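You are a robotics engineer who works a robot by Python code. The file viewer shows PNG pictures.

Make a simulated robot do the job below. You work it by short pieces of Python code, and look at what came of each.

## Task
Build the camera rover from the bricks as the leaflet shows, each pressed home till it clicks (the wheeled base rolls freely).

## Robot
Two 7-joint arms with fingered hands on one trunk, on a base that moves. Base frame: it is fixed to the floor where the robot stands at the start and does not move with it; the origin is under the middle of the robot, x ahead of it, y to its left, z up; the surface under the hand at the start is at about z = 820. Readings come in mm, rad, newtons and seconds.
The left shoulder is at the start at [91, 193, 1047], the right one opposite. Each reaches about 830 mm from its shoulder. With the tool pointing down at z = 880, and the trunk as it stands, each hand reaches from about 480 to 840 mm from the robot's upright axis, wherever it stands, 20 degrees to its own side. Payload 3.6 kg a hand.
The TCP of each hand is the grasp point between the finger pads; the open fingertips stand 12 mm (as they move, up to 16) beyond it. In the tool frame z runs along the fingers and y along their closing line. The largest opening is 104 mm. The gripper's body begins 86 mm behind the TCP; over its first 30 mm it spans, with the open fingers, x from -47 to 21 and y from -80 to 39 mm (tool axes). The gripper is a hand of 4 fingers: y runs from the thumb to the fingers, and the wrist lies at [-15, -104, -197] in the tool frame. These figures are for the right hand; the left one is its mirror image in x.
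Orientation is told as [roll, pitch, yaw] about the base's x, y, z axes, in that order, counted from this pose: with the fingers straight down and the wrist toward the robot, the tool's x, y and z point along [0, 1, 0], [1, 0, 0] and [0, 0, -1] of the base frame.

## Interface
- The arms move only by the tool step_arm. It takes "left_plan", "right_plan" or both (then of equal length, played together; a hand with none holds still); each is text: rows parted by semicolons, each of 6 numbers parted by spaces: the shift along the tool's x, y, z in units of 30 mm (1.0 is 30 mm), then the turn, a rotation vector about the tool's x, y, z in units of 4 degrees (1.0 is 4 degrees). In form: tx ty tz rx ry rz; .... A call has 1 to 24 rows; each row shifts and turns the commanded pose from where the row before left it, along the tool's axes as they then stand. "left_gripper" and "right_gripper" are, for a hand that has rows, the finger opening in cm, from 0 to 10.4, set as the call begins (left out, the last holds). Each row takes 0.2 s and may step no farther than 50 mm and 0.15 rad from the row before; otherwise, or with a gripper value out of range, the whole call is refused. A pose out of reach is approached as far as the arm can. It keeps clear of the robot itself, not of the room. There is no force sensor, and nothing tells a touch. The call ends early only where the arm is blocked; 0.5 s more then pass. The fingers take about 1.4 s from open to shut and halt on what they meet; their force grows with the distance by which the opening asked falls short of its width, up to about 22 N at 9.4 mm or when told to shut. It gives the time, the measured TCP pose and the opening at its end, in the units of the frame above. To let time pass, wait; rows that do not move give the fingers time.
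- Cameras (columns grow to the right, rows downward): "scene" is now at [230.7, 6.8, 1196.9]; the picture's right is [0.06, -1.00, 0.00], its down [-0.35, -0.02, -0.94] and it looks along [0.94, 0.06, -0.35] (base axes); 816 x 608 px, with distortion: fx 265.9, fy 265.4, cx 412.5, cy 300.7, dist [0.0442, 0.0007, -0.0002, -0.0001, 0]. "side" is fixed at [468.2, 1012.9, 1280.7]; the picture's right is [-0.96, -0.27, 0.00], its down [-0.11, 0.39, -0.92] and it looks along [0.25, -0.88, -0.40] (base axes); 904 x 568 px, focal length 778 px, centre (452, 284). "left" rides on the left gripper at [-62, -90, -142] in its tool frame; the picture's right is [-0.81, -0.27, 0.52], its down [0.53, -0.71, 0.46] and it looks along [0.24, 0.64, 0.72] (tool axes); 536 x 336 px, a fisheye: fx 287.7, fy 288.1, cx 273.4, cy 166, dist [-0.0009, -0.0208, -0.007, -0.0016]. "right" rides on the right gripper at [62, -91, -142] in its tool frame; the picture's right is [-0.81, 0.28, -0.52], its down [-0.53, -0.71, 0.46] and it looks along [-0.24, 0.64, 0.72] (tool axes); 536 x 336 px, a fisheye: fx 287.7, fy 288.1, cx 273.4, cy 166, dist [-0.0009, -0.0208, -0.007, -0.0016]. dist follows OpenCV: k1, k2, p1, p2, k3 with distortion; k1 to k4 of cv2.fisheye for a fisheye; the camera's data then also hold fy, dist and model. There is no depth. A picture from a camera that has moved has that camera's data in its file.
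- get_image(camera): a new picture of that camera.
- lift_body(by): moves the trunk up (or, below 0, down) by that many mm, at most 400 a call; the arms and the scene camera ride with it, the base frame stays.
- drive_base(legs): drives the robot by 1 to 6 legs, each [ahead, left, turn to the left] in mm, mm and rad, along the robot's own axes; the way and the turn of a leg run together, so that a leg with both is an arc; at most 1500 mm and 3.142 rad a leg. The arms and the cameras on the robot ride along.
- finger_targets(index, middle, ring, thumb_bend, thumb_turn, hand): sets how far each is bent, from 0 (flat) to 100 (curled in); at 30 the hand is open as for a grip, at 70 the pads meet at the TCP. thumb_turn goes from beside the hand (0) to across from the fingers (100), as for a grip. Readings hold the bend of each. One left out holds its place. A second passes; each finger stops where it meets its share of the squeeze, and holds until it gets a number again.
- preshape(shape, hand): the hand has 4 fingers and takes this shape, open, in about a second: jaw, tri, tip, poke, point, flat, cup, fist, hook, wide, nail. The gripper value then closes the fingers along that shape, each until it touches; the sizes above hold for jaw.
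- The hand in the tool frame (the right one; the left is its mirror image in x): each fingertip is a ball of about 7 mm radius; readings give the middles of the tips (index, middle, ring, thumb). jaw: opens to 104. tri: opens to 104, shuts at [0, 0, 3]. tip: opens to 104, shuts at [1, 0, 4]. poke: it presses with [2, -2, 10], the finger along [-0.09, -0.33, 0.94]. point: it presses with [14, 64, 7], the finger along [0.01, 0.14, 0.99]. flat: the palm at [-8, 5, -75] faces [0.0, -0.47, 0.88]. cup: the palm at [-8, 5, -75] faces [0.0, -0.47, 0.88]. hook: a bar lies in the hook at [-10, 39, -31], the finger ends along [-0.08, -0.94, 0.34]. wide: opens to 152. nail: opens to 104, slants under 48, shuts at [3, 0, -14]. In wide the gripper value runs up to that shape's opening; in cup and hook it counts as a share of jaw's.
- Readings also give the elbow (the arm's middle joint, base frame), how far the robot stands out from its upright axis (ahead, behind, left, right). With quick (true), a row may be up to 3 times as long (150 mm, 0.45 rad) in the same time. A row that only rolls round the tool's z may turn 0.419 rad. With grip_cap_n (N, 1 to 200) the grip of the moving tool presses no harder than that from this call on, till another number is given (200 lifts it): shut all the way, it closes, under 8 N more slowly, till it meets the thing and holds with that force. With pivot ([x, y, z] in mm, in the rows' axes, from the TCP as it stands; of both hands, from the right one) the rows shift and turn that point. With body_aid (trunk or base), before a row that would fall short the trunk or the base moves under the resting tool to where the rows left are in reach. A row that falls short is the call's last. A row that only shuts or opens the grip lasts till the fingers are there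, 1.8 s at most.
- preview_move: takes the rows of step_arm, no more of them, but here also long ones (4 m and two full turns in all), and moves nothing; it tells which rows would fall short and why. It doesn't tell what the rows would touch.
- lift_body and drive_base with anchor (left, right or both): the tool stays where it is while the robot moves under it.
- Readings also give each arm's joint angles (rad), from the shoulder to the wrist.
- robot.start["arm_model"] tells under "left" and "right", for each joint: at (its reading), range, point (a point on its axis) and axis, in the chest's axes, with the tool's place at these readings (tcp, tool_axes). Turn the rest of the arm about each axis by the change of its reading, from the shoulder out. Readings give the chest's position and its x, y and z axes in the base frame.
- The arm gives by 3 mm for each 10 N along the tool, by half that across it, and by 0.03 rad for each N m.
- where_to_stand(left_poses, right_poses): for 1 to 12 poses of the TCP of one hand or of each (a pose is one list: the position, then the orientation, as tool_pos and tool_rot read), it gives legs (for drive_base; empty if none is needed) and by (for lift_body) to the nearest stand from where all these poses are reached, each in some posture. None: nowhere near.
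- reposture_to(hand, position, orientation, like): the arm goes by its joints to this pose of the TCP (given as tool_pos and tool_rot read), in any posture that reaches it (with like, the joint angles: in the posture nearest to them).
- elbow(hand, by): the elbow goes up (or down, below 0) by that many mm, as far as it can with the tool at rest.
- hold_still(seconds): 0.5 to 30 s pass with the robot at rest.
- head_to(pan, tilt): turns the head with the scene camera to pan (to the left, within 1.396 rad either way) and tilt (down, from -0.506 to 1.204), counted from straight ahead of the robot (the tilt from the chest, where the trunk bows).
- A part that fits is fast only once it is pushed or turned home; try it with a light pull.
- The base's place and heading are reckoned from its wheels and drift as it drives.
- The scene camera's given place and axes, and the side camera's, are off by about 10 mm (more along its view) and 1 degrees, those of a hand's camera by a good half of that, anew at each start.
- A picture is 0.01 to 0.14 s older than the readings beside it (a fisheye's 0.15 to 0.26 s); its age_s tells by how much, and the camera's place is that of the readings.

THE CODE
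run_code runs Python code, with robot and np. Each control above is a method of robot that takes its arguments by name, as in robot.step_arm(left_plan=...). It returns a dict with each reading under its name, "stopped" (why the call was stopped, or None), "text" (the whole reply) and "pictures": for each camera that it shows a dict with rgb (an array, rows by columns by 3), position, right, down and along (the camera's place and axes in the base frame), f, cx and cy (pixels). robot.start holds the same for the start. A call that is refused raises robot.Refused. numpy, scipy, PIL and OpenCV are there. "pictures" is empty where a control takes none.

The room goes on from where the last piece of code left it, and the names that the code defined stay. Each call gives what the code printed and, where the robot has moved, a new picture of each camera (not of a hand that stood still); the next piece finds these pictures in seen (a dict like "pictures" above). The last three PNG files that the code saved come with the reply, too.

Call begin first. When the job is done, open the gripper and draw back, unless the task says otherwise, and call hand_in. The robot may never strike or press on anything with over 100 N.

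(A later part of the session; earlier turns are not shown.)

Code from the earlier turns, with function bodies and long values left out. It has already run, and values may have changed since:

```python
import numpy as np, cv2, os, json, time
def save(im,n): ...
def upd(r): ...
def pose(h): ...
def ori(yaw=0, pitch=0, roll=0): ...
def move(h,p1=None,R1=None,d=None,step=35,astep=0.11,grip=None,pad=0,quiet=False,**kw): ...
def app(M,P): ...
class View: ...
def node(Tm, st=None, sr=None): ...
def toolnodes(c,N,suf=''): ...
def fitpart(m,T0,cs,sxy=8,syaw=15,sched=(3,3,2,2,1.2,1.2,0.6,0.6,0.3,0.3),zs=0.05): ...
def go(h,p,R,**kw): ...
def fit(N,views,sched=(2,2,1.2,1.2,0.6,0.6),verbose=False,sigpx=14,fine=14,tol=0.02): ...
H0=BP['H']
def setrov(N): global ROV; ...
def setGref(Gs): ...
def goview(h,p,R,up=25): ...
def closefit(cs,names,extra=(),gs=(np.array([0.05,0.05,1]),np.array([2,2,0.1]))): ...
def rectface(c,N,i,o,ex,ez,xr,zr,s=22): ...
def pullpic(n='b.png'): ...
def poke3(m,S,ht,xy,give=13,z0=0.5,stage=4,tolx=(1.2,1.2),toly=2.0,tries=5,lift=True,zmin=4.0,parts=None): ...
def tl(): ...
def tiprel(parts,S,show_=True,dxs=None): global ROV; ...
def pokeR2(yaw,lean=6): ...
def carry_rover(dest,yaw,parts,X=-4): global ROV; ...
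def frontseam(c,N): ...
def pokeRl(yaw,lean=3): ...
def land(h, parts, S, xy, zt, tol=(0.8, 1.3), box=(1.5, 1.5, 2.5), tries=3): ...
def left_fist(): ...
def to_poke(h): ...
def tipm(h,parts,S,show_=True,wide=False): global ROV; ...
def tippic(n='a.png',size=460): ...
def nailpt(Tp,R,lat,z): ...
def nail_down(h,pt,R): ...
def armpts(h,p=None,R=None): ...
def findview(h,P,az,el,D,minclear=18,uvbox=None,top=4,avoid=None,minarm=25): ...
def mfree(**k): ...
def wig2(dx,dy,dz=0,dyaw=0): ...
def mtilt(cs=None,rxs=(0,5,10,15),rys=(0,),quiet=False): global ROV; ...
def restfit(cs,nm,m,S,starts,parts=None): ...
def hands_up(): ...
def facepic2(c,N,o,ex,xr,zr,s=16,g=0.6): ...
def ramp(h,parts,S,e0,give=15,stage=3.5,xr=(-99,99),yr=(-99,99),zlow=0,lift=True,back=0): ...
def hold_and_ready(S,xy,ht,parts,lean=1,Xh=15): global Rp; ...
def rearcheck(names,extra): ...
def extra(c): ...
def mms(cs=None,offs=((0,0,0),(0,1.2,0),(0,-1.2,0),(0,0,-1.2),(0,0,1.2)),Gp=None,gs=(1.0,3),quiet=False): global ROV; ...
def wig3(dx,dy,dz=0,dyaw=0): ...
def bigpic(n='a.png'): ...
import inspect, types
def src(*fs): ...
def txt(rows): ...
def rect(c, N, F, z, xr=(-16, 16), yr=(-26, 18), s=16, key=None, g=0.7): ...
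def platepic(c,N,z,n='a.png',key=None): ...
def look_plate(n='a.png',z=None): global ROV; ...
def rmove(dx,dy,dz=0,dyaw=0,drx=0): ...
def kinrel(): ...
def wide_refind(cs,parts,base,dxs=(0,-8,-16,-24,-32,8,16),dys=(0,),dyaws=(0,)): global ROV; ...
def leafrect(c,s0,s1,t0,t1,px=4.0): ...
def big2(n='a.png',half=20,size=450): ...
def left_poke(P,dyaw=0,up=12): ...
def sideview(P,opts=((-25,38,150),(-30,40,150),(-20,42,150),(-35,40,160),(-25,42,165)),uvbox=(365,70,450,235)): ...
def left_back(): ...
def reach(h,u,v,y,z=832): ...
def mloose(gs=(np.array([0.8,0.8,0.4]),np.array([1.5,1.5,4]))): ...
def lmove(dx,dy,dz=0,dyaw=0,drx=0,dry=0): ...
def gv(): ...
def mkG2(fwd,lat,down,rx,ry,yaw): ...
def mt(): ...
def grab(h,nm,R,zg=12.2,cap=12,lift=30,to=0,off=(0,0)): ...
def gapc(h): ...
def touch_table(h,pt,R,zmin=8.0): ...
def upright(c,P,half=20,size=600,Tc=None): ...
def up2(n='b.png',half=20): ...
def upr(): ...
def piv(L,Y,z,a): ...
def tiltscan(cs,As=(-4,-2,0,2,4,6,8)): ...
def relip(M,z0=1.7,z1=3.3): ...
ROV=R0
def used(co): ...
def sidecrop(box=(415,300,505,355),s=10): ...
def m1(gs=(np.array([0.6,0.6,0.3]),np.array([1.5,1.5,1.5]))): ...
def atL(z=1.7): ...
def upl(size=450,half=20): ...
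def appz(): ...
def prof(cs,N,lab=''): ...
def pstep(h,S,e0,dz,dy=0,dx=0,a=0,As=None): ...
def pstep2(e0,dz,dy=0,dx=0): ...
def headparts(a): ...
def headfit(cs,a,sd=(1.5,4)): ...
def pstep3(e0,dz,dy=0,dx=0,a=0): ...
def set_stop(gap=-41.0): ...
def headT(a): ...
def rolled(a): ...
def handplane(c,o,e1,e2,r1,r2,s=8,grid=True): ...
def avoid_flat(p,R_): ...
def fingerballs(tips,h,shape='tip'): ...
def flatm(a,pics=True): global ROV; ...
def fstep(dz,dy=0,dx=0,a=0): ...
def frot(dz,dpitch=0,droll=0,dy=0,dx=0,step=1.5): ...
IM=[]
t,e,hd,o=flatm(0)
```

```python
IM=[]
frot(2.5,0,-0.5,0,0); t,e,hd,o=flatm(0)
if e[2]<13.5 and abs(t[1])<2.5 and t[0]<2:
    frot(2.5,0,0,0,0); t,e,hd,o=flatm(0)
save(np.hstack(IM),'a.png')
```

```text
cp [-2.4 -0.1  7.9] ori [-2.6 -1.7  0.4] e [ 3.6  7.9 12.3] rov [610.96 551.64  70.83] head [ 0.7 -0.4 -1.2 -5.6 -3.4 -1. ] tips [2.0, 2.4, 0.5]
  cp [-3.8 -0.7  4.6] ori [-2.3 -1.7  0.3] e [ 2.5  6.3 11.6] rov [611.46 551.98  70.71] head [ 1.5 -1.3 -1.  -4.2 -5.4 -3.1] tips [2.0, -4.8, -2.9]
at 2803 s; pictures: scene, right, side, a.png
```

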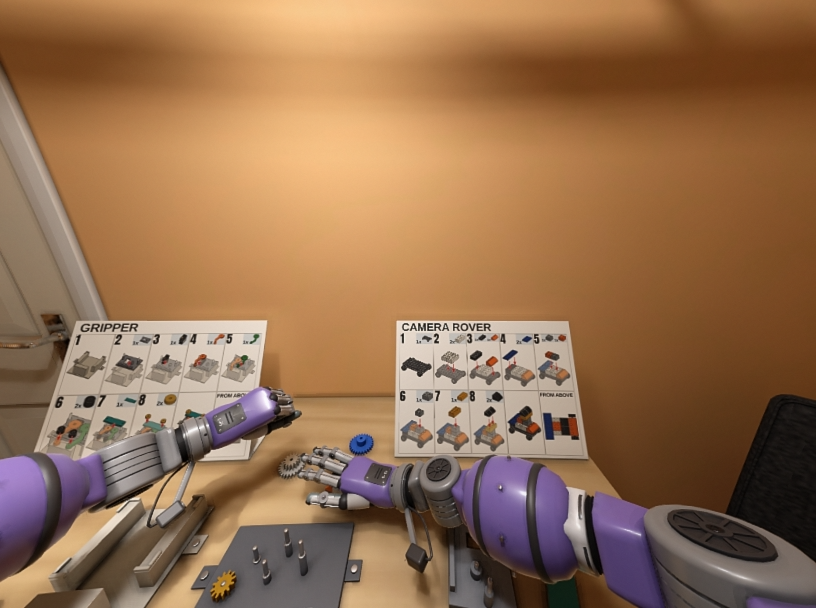

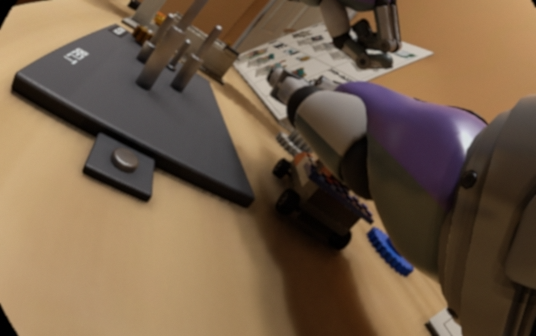

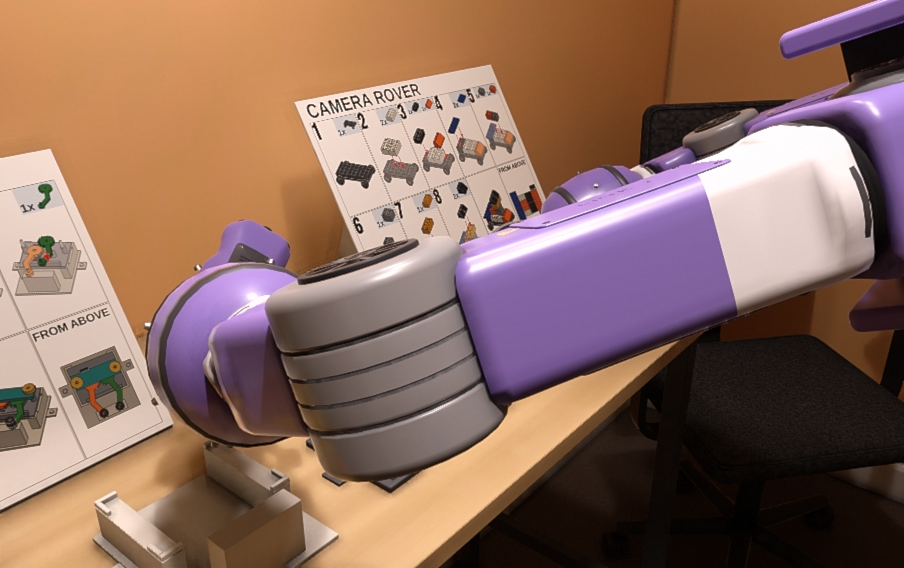

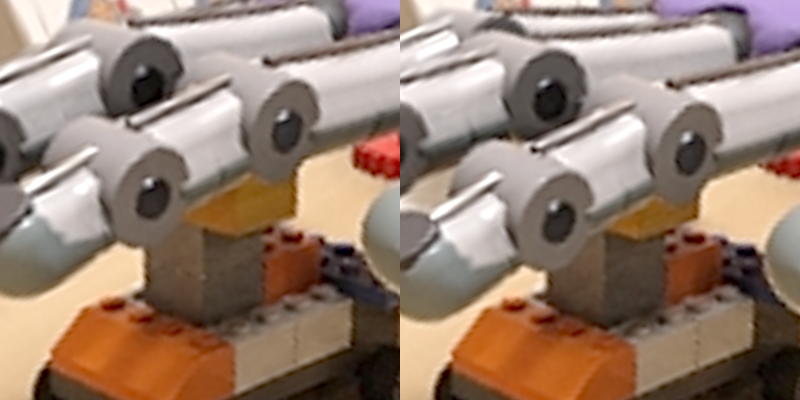

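```python
IM=[]
frot(-5); frot(-6); t,e,hd,o=flatm(0)
frot(-7); frot(-8); frot(-25); t,e,hd,o=flatm(0)
save(np.hstack(IM),'a.png')
```

```text
cp [-1.8  0.1  6. ] ori [-1.9 -1.1  0.4] e [3.9 6.6 2.7] rov [611.88 551.39  70.88] head [ 2.6 -2.6 -0.7 -4.6 -0.9 -2.2] tips [2.0, -1.7, -2.8]
  cp [-3.1  1.  39.7] ori [-1.3 -0.7  0.3] e [ 0.2  8.7 -4.8] rov [609.89 549.55  70.86] head [ 0.4  0.2  0.8  0.1  0.6 -1. ] tips [2.0, 2.6, 2.2]
at 2814 s; pictures: scene, right, side, a.png
```

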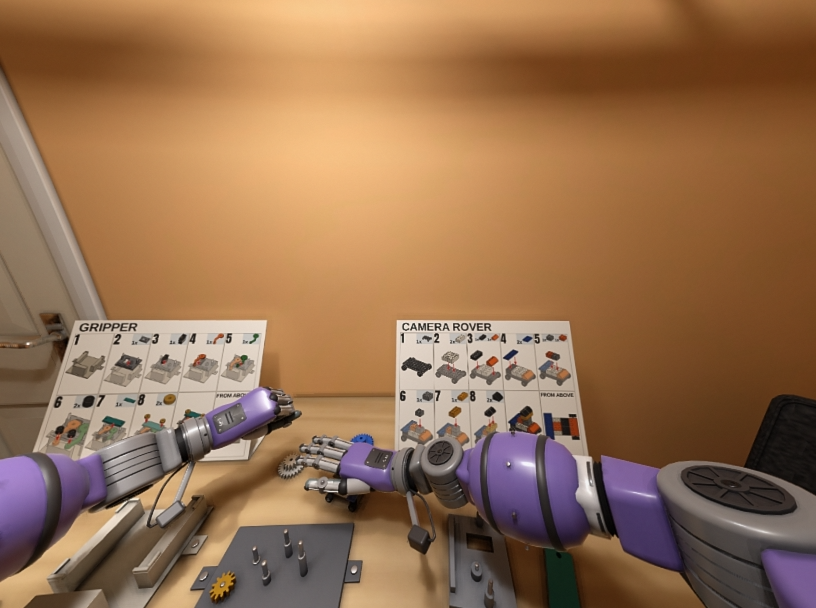

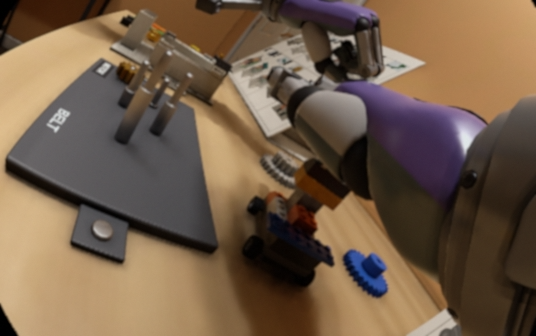

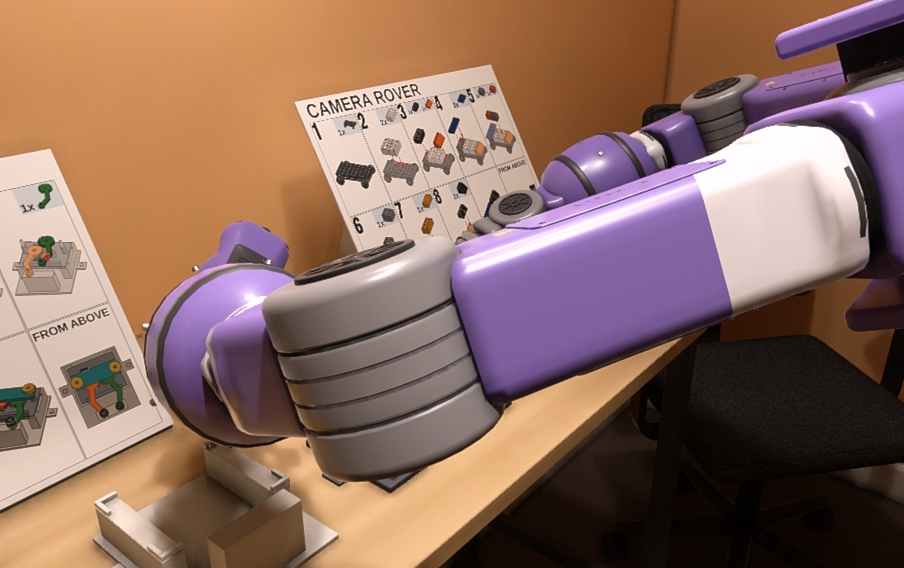

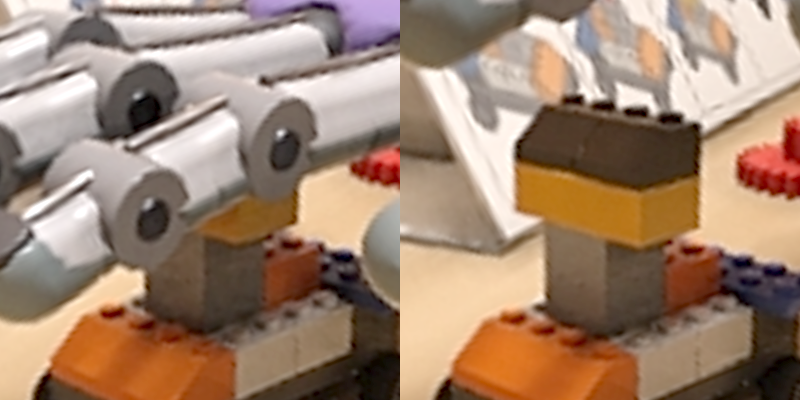

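```python
fw=ROV[:3,0]
move('right',d=[0,0,45]); move('right',d=-130*fw)
go('right',[560,400,985],ori(72,-28))
r=findview('left',app(ROV,[12,0,H0+30])[0],-75,24,145,top=1,uvbox=(365,70,460,235),avoid=avoid_flat(*pose('right'))); print(r[0][2])
cF=goview('left',*r[0][:2])
N,vs=closefit([cF],['oslope','yellow','slope2','slope1'],gs=(np.array([0.1,0.1,1]),np.array([3,3,0.2]))); setrov(N)
im=facepic2(cF,N,[16,0,H0],[0,1,0],(-22,22),(8,52),s=20); save(im,'a.png')
def lip(cF,N):
    out=[]
    for yr in [(-14,-9),(-7,-2),(2,7),(9,14)]:
        im,xs,zs=rectface(cF,N,0,[15.9,0,H0+38.4],[0,1,0],[0,0,1],yr,(-3,7),20)
        g=im.astype(float).mean(1); out.append((zs,g))
        print(yr,[int(v) for v in g.sum(1)[::5]])
    return out
L_=lip(cF,N); print(np.round(L_[0][0][::5],2))
```

```text
right [590.  553.4 883.8] [ -1.7 -30.4  71.9] err [-9.9  2.9 -6.1] [0.16 0.02 0.01] open 96.0 stop None t 2815.0
right [550.5 431.6 887.1] [ -1.7 -30.7  72. ] err [-6.8  4.  -2.8] [ 0.41 -0.12  0.1 ] open 96.0 stop None t 2816.2
right [551.4 404.1 980. ] [  0.5 -28.4  72. ] err [-8.6  4.1 -5. ] [0.52 0.25 0.24] open 96.0 stop None t 2817.2
{'clear': 21, 'hand': 123, 'ypr': (-78, -34, 34), 'uv': [455.0, 81.0], 'mg': 0.75, 'arm': 79, 'p': [736.0, 595.0, 906.0]}
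oslope [ 0.02  0.01  0.03 -0.08  0.4  -0.11] sd [0.08 0.07 0.08 0.19 0.44 0.17]
yellow [ 0.01 -0.04  0.21 -0.08 -0.63 -0.05] sd [0.09 0.08 0.11 0.27 0.71 0.19]
slope2 [-0.03  0.01  0.17  0.42 -1.03  0.03] sd [0.08 0.08 0.06 0.4  0.42 0.2 ]
slope1 [ 0.02 -0.08  0.25 -0.24 -0.35  0.06] sd [0.09 0.07 0.06 0.3  0.37 0.19]
(-14, -9) [192, 173, 160, 143, 122, 108, 105, 105, 105, 105, 105, 109, 108, 99, 82, 65, 55, 52, 52, 53, 54, 52, 47, 40, 37, 55, 120, 213, 275, 273, 243, 223, 219, 219, 220, 220, 221, 221, 221, 221]
(-7, -2) [112, 112, 112, 112, 111, 111, 111, 111, 111, 111, 112, 113, 114, 107, 87, 63, 52, 50, 52, 54, 53, 52, 48, 40, 36, 51, 110, 215, 276, 263, 237, 223, 219, 219, 221, 221, 220, 220, 220, 221]
(2, 7) [122, 121, 121, 121, 120, 120, 121, 119, 117, 116, 117, 121, 123, 114, 93, 69, 54, 51, 52, 53, 53, 52, 47, 38, 32, 46, 97, 176, 246, 265, 243, 223, 219, 221, 222, 222, 222, 222, 223, 223]
(9, 14) [126, 126, 125, 125, 126, 125, 125, 125, 125, 123, 123, 126, 128, 120, 99, 71, 55, 53, 55, 55, 55, 55, 51, 44, 36, 42, 84, 174, 260, 271, 242, 224, 223, 224, 225, 225, 225, 225, 224, 225]
[ 7.    6.75  6.5   6.25  6.    5.75  5.5   5.25  5.    4.75  4.5   4.25  4.    3.75  3.5   3.25  3.    2.75  2.5   2.25  2.    1.75  1.5   1.25  1.    0.75
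  0.5   0.25  0.   -0.25 -0.5  -0.75 -1.   -1.25 -1.5  -1.75 -2.   -2.25 -2.5  -2.75]
at 2819 s; pictures: scene, right, left, side, a.png
```

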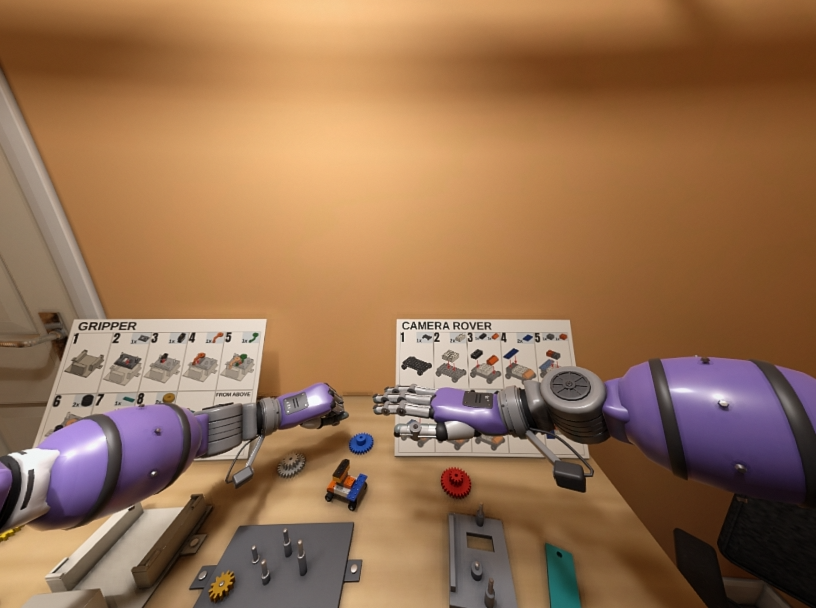

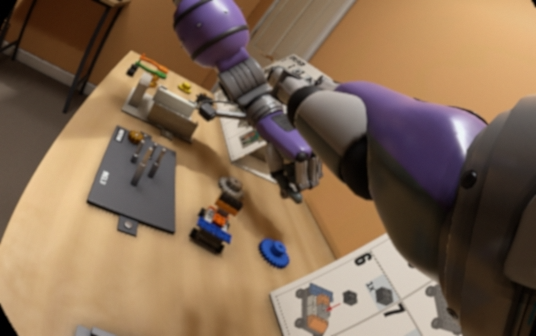

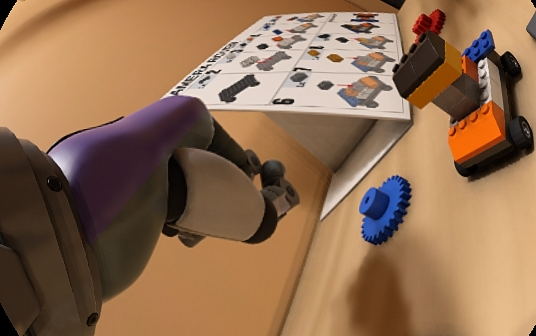

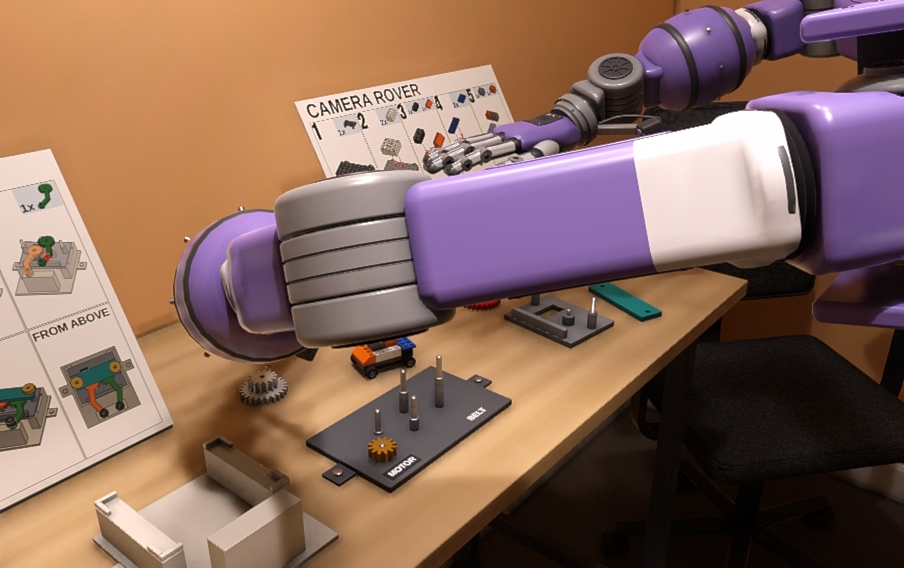

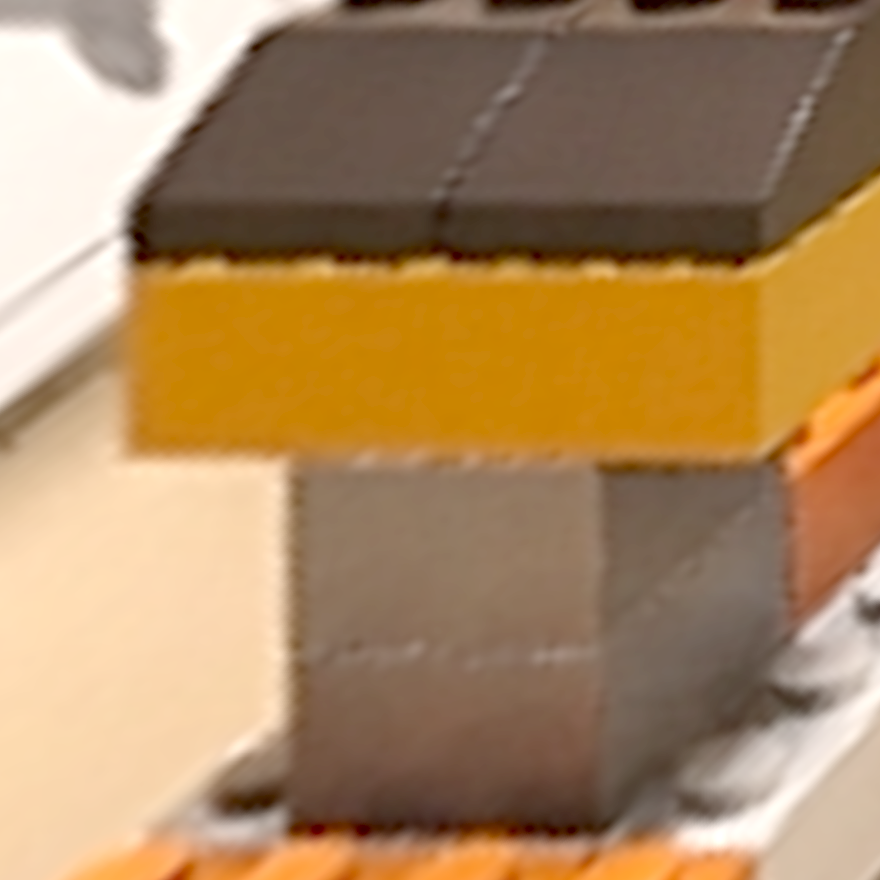

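```python
robot_=robot
move('left',d=[-10,0,50])
P=app(ROV,[0,8,H0+24])[0]
av=avoid_flat(*pose('right'))
cS=None
for az,el_,D in ((-30,25,160),(-30,30,160),(-25,35,160)):
    r=findview('left',P,az,el_,D,top=1,uvbox=(365,70,450,235),avoid=av)
    if r: print(az,el_,D,r[0][2]); cS=goview('left',*r[0][:2]); break
N,vs=closefit([cS],['white1','white2','black24','oslope','blue1','blue2','grey1','orange22','grey2','yellow','slope2','slope1'],gs=(np.array([0.1,0.1,1]),np.array([1,1,0.2]))); setrov(N)
save(upright(cS,P,48,900),'a.png')
save(facepic2(cS,N,[0,15.9,H0],[-1,0,0],(-36,36),(-6,52),s=14),'b.png')
save(facepic2(cS,N,[0,7.9,H0],[-1,0,0],(-20,20),(6,32),s=24),'c.png')
```

```text
left [720.3 590.  950.4] [ 34.5 -33.9 -78.4] err [-6.1 -5.5 -5.7] [ 0.22 -0.37 -0.11] open 96.2 stop None t 2820.1
-30 30 160 {'clear': 22, 'hand': 29, 'ypr': (-70, 2, 64), 'uv': [371.0, 90.0], 'mg': 0.56, 'arm': 88, 'p': [662.0, 587.0, 930.0]}
white1 [-0.01  0.01 -0.62  0.98 -0.07  0.02] sd [0.08 0.1  0.3  0.87 0.57 0.19]
white2 [-0.02  0.01 -0.66  1.1  -0.82 -0.01] sd [0.08 0.1  0.31 0.88 0.69 0.19]
black24 [-0.02  0.01  0.28  0.04  0.26  0.03] sd [0.08 0.1  0.38 0.96 0.95 0.19]
oslope [-0.    0.01  0.09  0.04  0.13  0.1 ] sd [0.07 0.1  0.11 0.27 0.49 0.18]
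blue1 [-0.04  0.    0.28 -0.59  0.56  0.17] sd [0.06 0.1  0.1  0.31 0.43 0.17]
blue2 [-0.04  0.    0.28  0.79  0.7  -0.05] sd [0.08 0.1  0.11 0.48 0.72 0.19]
grey1 [-0.03  0.03 -4.78 -1.3   0.2   0.01] sd [0.09 0.1  0.27 0.96 0.68 0.2 ]
orange22 [-0.12  0.03  0.27  0.53 -0.12  0.04] sd [0.08 0.1  0.12 0.51 0.47 0.19]
grey2 [ 0.04 -0.01  0.36 -0.26  1.05  0.  ] sd [0.07 0.1  0.21 0.93 0.71 0.19]
yellow [ 0.   -0.02  0.16  0.05 -0.51 -0.01] sd [0.07 0.1  0.29 0.94 0.48 0.18]
slope2 [ 0.13 -0.02  0.37  0.16  0.78  0.02] sd [0.07 0.1  0.12 0.78 0.56 0.2 ]
slope1 [ 0.01 -0.02  0.5  -1.11  0.51 -0.1 ] sd [0.06 0.1  0.12 0.5  0.37 0.18]
at 2824 s; pictures: scene, left, side, a.png, b.png, c.png
```

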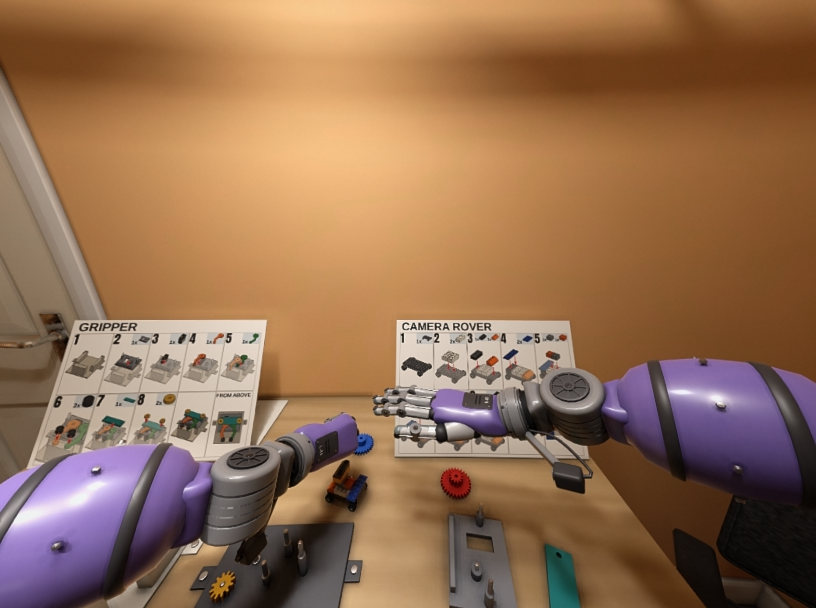

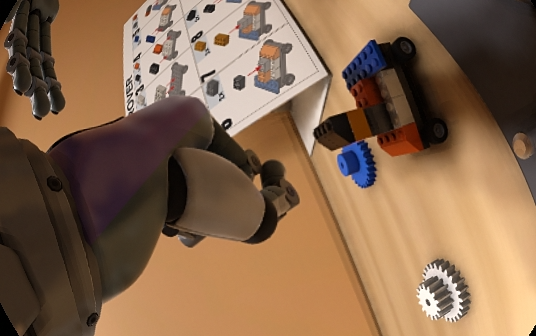

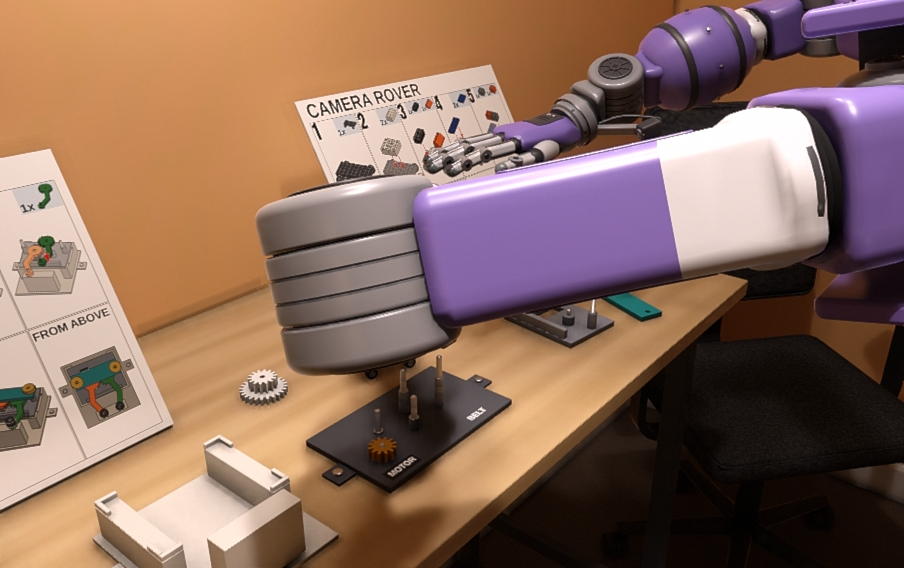

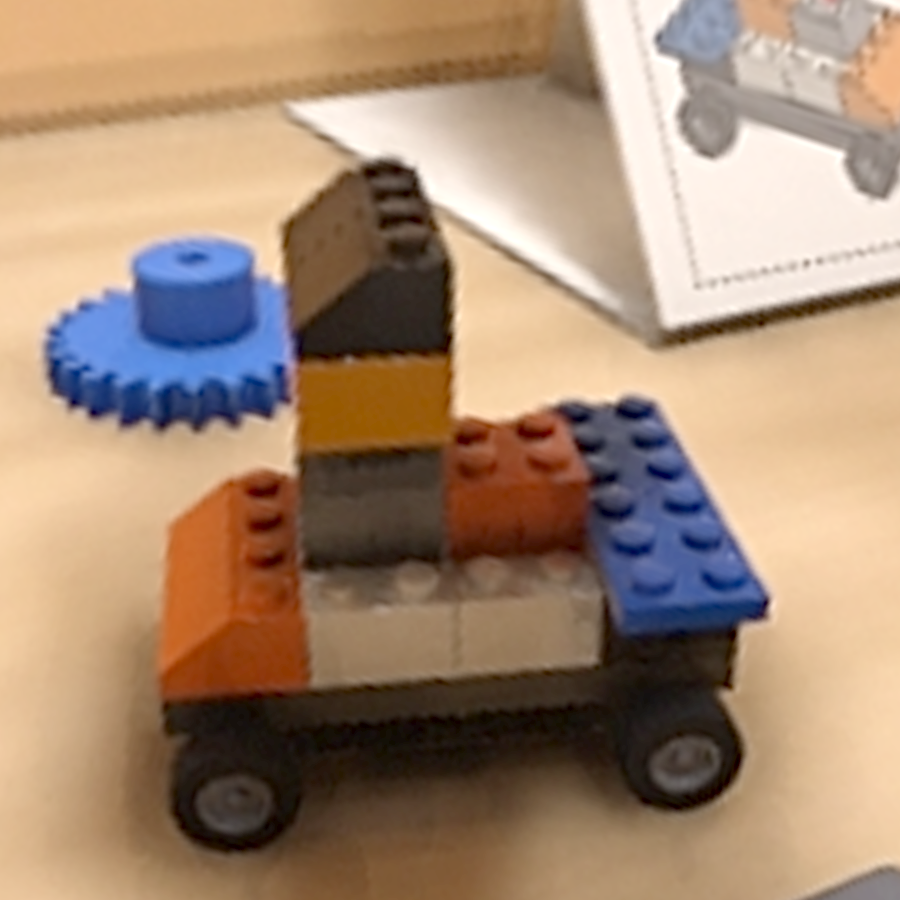

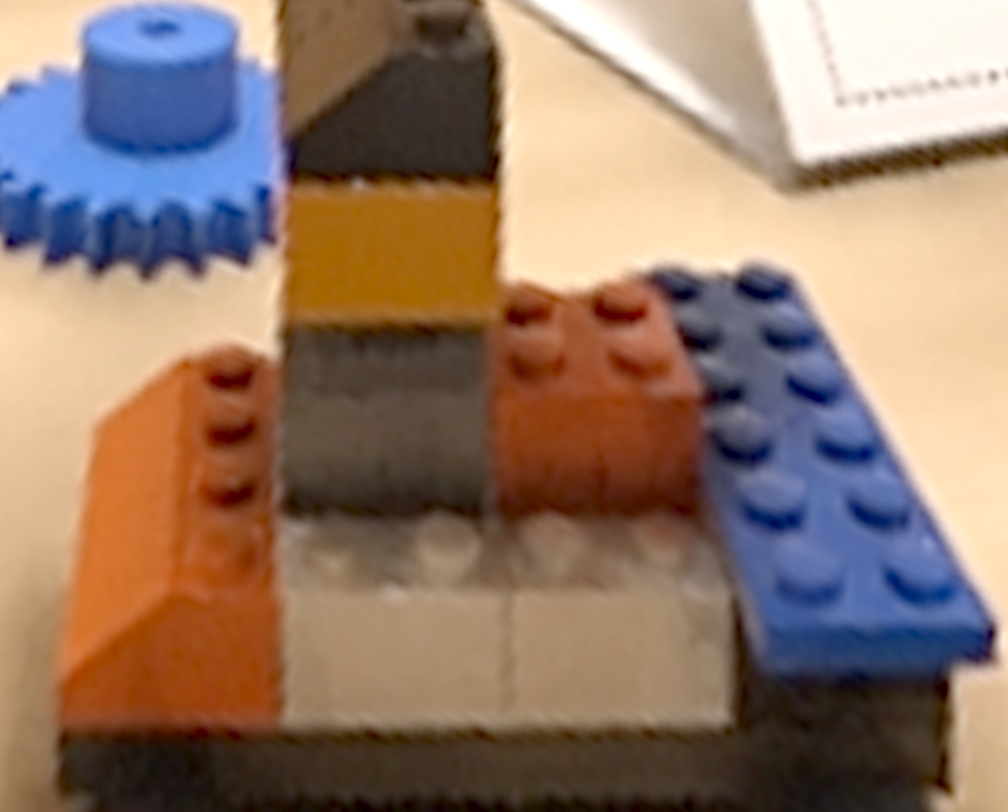

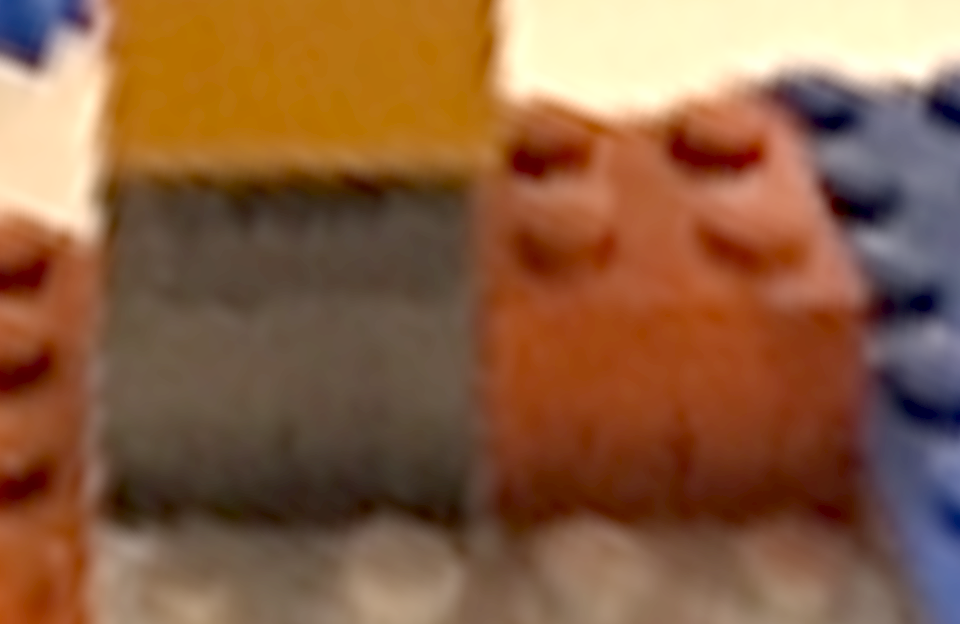

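```python
move('left',d=[-10,10,55])
go('right',[540,330,1000],ori(55,-20))
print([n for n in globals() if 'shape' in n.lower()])
r_=robot.preshape(shape='tip',hand='right'); upd(r_)
r_=robot.preshape(shape='fist',hand='right'); upd(r_)
P=app(ROV,[-10,0,H0+24])[0]
for h in('left','right'):
    for az,el_,D in ((10,30,170),(25,30,170),(40,30,170),(60,25,150),(75,22,150),(90,22,150),(105,25,160)):
        r=findview(h,P,az,el_,D,top=1)
        print(h,az,el_,D,r[0][2] if r else None)
```

```text
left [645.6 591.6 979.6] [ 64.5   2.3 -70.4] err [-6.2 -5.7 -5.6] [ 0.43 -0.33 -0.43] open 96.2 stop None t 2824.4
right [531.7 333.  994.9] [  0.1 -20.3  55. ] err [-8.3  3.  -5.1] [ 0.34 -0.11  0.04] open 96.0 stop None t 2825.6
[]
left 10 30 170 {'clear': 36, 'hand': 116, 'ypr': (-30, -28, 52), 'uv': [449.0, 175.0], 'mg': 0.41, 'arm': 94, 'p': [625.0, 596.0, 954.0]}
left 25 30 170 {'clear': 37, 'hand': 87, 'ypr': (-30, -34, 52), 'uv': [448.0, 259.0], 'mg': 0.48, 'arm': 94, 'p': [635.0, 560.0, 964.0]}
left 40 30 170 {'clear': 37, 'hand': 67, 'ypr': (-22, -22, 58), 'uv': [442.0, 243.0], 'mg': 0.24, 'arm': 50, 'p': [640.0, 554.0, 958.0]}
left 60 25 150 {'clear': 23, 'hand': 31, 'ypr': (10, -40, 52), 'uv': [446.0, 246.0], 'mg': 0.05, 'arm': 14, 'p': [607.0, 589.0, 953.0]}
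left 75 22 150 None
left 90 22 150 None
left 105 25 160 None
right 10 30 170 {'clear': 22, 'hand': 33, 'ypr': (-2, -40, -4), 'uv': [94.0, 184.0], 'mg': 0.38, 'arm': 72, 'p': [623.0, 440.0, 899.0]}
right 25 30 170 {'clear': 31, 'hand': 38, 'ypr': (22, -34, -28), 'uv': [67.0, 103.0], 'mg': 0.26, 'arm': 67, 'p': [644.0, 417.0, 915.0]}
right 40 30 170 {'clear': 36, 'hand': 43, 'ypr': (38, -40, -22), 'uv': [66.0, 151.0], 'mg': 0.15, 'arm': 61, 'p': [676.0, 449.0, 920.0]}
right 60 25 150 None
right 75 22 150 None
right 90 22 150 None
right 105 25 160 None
at 2828 s; pictures: scene, right, left, side
```

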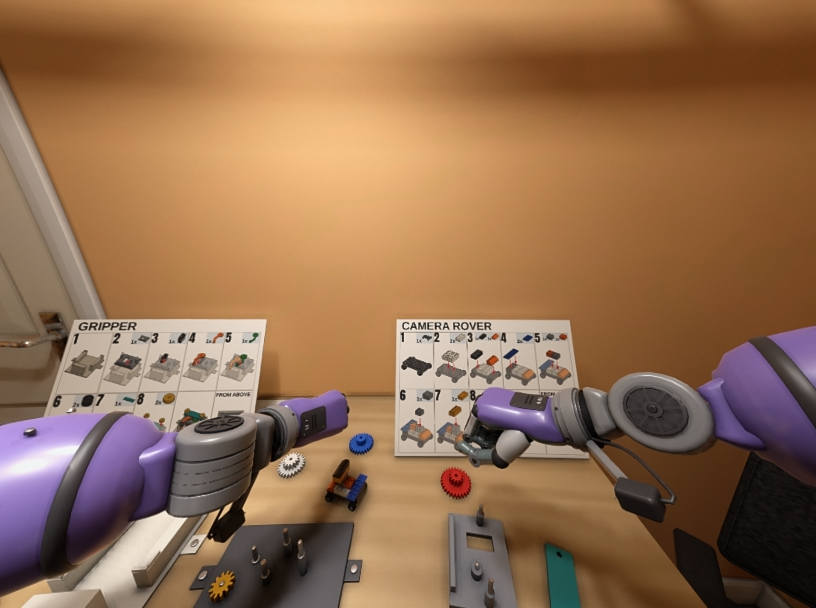

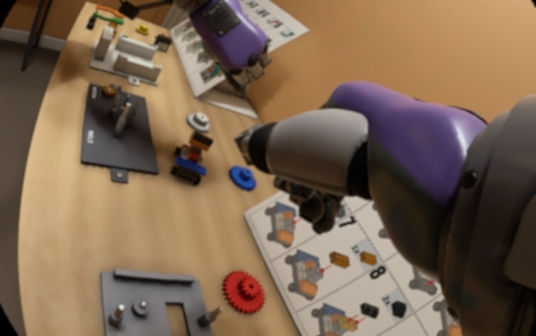

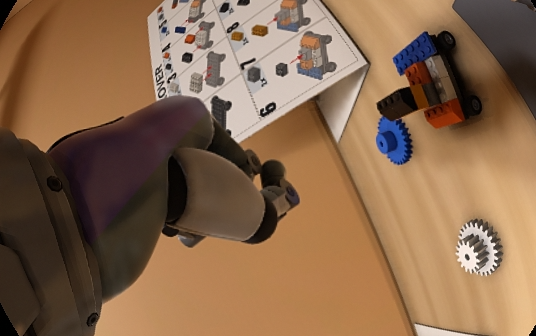

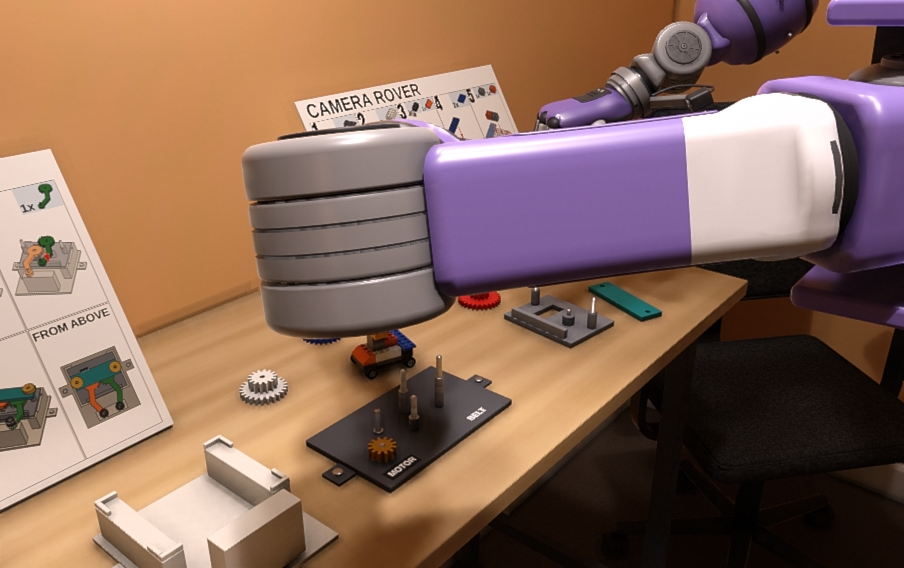

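```python
P=app(ROV,[-10,0,H0+24])[0]
r=findview('left',P,30,28,165,top=1) or findview('left',P,25,30,170,top=1); print(r[0][2])
cR=goview('left',*r[0][:2])
N,vs=closefit([cR],['blue1','blue2','orange22','yellow','slope2','slope1'],gs=(np.array([0.05,0.05,1]),np.array([1,1,0.1]))); setrov(N)
save(upright(cR,P,48,900),'a.png')
save(facepic2(cR,N,[0.1,0,H0],[0,-1,0],(-22,22),(14,54),s=20),'b.png')
save(facepic2(cR,N,[-31.9,0,H0],[0,-1,0],(-28,28),(-6,22),s=18),'c.png')
```

```text
{'clear': 47, 'hand': 59, 'ypr': (-38, -28, 64), 'uv': [467.0, 266.0], 'mg': 0.46, 'arm': 86, 'p': [645.0, 538.0, 975.0]}
blue1 [ 0.01  0.03 -0.2  -0.35 -0.32 -0.04] sd [0.05 0.05 0.06 0.22 0.3  0.1 ]
blue2 [-0.03 -0.03 -0.22 -0.16  0.01 -0.  ] sd [0.04 0.04 0.07 0.3  0.37 0.1 ]
orange22 [ 0.    0.   -0.04 -0.14 -0.63  0.01] sd [0.05 0.05 0.08 0.34 0.35 0.1 ]
yellow [-0.   -0.01  0.36  0.07  0.2   0.01] sd [0.05 0.05 0.12 0.34 0.72 0.1 ]
slope2 [0.01 0.01 0.27 0.28 0.7  0.  ] sd [0.05 0.05 0.13 0.53 0.7  0.1 ]
slope1 [ 0.   -0.02  0.31 -0.32  0.2   0.01] sd [0.05 0.04 0.11 0.45 0.6  0.1 ]
at 2831 s; pictures: scene, right, left, side, a.png, b.png, c.png
```

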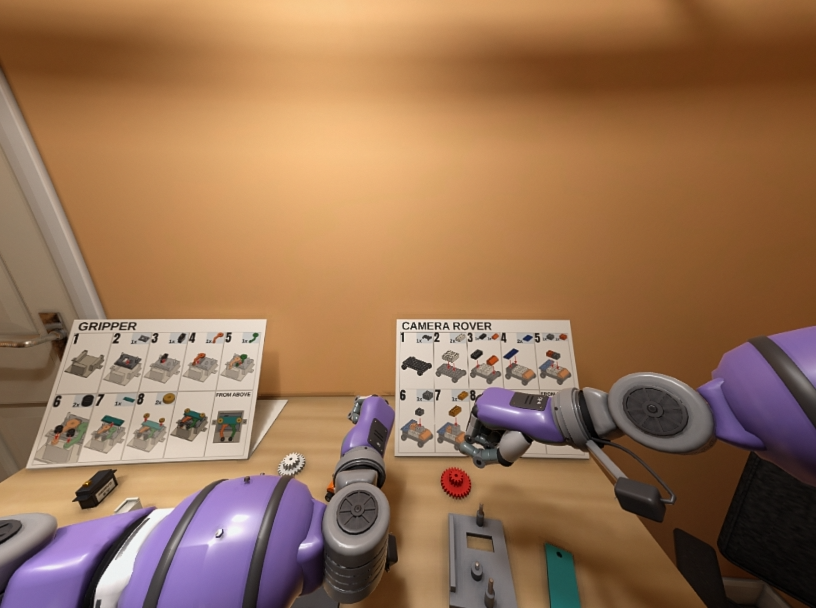

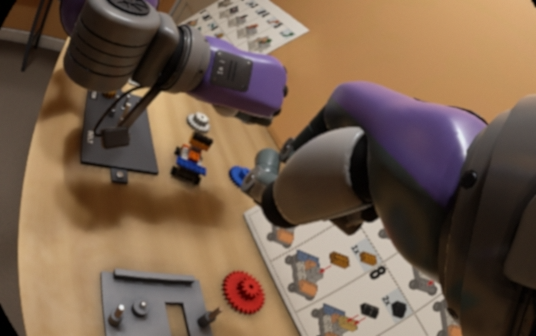

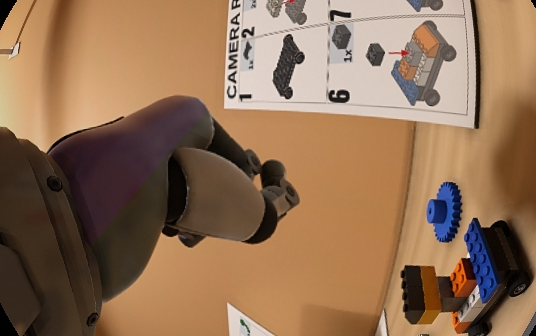

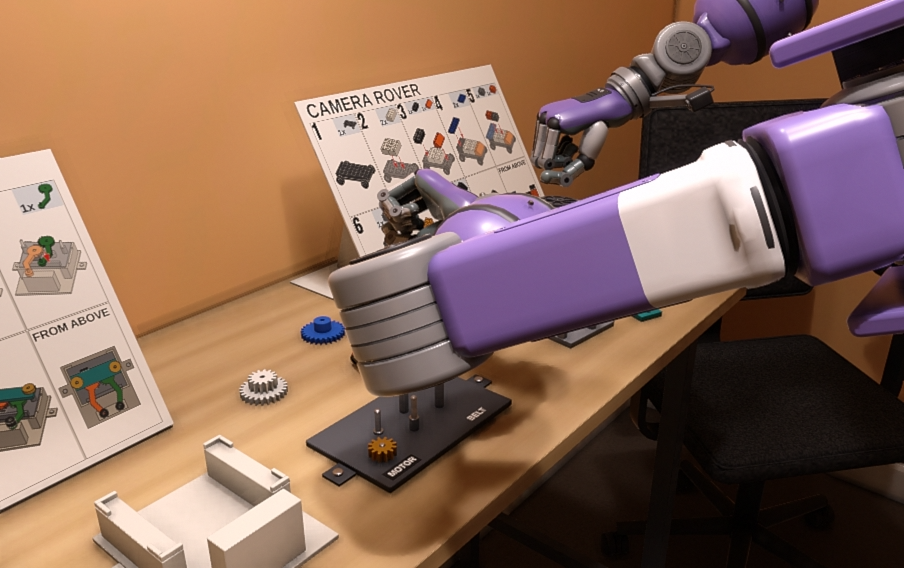

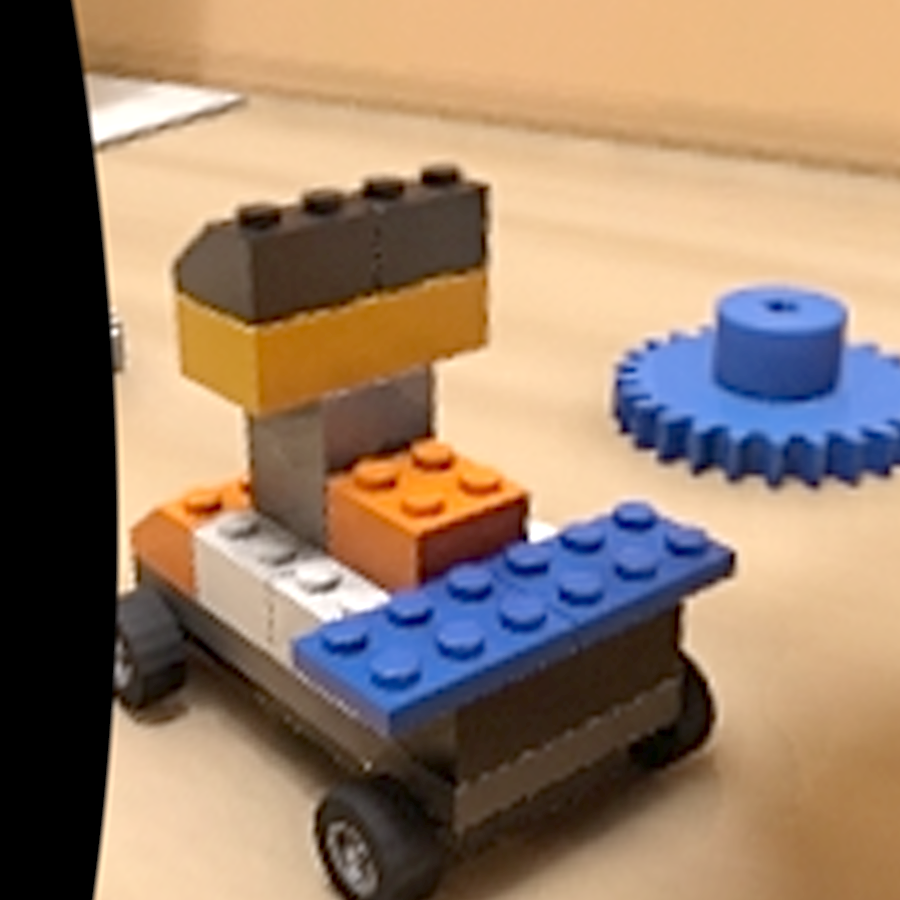

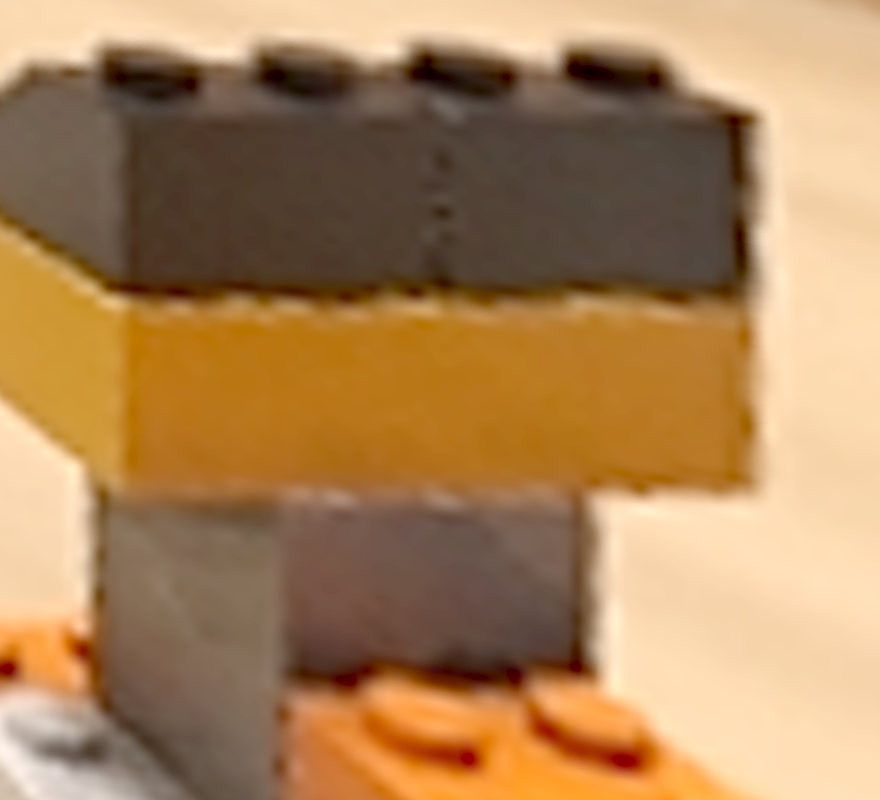

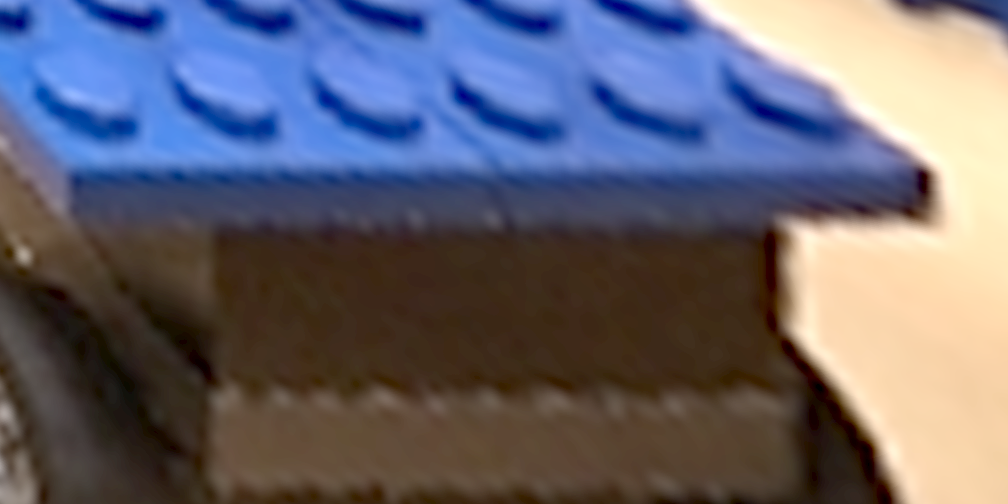

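```python
import inspect as _pyinsp
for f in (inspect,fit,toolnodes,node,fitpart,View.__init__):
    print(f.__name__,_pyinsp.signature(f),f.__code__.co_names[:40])
print(list(N.keys())); print({k:(v if k!='T' else None) for k,v in N['left0'].items()})
print([ (v.__dict__.keys()) for v in vs][:1])
```

```text
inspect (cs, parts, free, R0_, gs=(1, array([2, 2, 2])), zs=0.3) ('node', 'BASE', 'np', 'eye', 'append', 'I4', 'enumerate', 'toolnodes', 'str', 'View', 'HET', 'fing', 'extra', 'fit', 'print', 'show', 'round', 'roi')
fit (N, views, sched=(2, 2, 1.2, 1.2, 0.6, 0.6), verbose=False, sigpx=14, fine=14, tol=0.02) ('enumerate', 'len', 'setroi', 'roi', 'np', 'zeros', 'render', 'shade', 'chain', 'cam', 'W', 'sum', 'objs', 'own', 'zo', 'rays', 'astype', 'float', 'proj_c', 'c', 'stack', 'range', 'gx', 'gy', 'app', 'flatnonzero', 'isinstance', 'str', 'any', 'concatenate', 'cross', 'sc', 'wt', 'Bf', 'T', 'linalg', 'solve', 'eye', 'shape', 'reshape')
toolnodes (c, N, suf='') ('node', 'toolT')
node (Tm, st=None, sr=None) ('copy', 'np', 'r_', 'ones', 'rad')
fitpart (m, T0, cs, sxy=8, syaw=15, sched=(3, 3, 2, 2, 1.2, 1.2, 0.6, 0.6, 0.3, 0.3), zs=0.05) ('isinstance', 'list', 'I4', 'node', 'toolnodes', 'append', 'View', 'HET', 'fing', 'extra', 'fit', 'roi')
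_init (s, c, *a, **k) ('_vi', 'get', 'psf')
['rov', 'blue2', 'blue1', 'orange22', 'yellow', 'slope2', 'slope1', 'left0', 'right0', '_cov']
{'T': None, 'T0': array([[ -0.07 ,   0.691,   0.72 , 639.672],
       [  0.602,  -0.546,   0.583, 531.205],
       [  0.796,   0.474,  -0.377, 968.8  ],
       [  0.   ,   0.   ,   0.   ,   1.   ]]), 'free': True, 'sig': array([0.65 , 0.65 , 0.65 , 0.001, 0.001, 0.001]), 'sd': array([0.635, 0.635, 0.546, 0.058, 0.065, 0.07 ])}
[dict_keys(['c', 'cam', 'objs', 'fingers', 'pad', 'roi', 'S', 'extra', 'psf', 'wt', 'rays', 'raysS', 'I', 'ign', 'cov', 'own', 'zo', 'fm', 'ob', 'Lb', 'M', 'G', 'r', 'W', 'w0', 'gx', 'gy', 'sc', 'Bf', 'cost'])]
at 2831 s; pictures: none, as the robot has not moved
```

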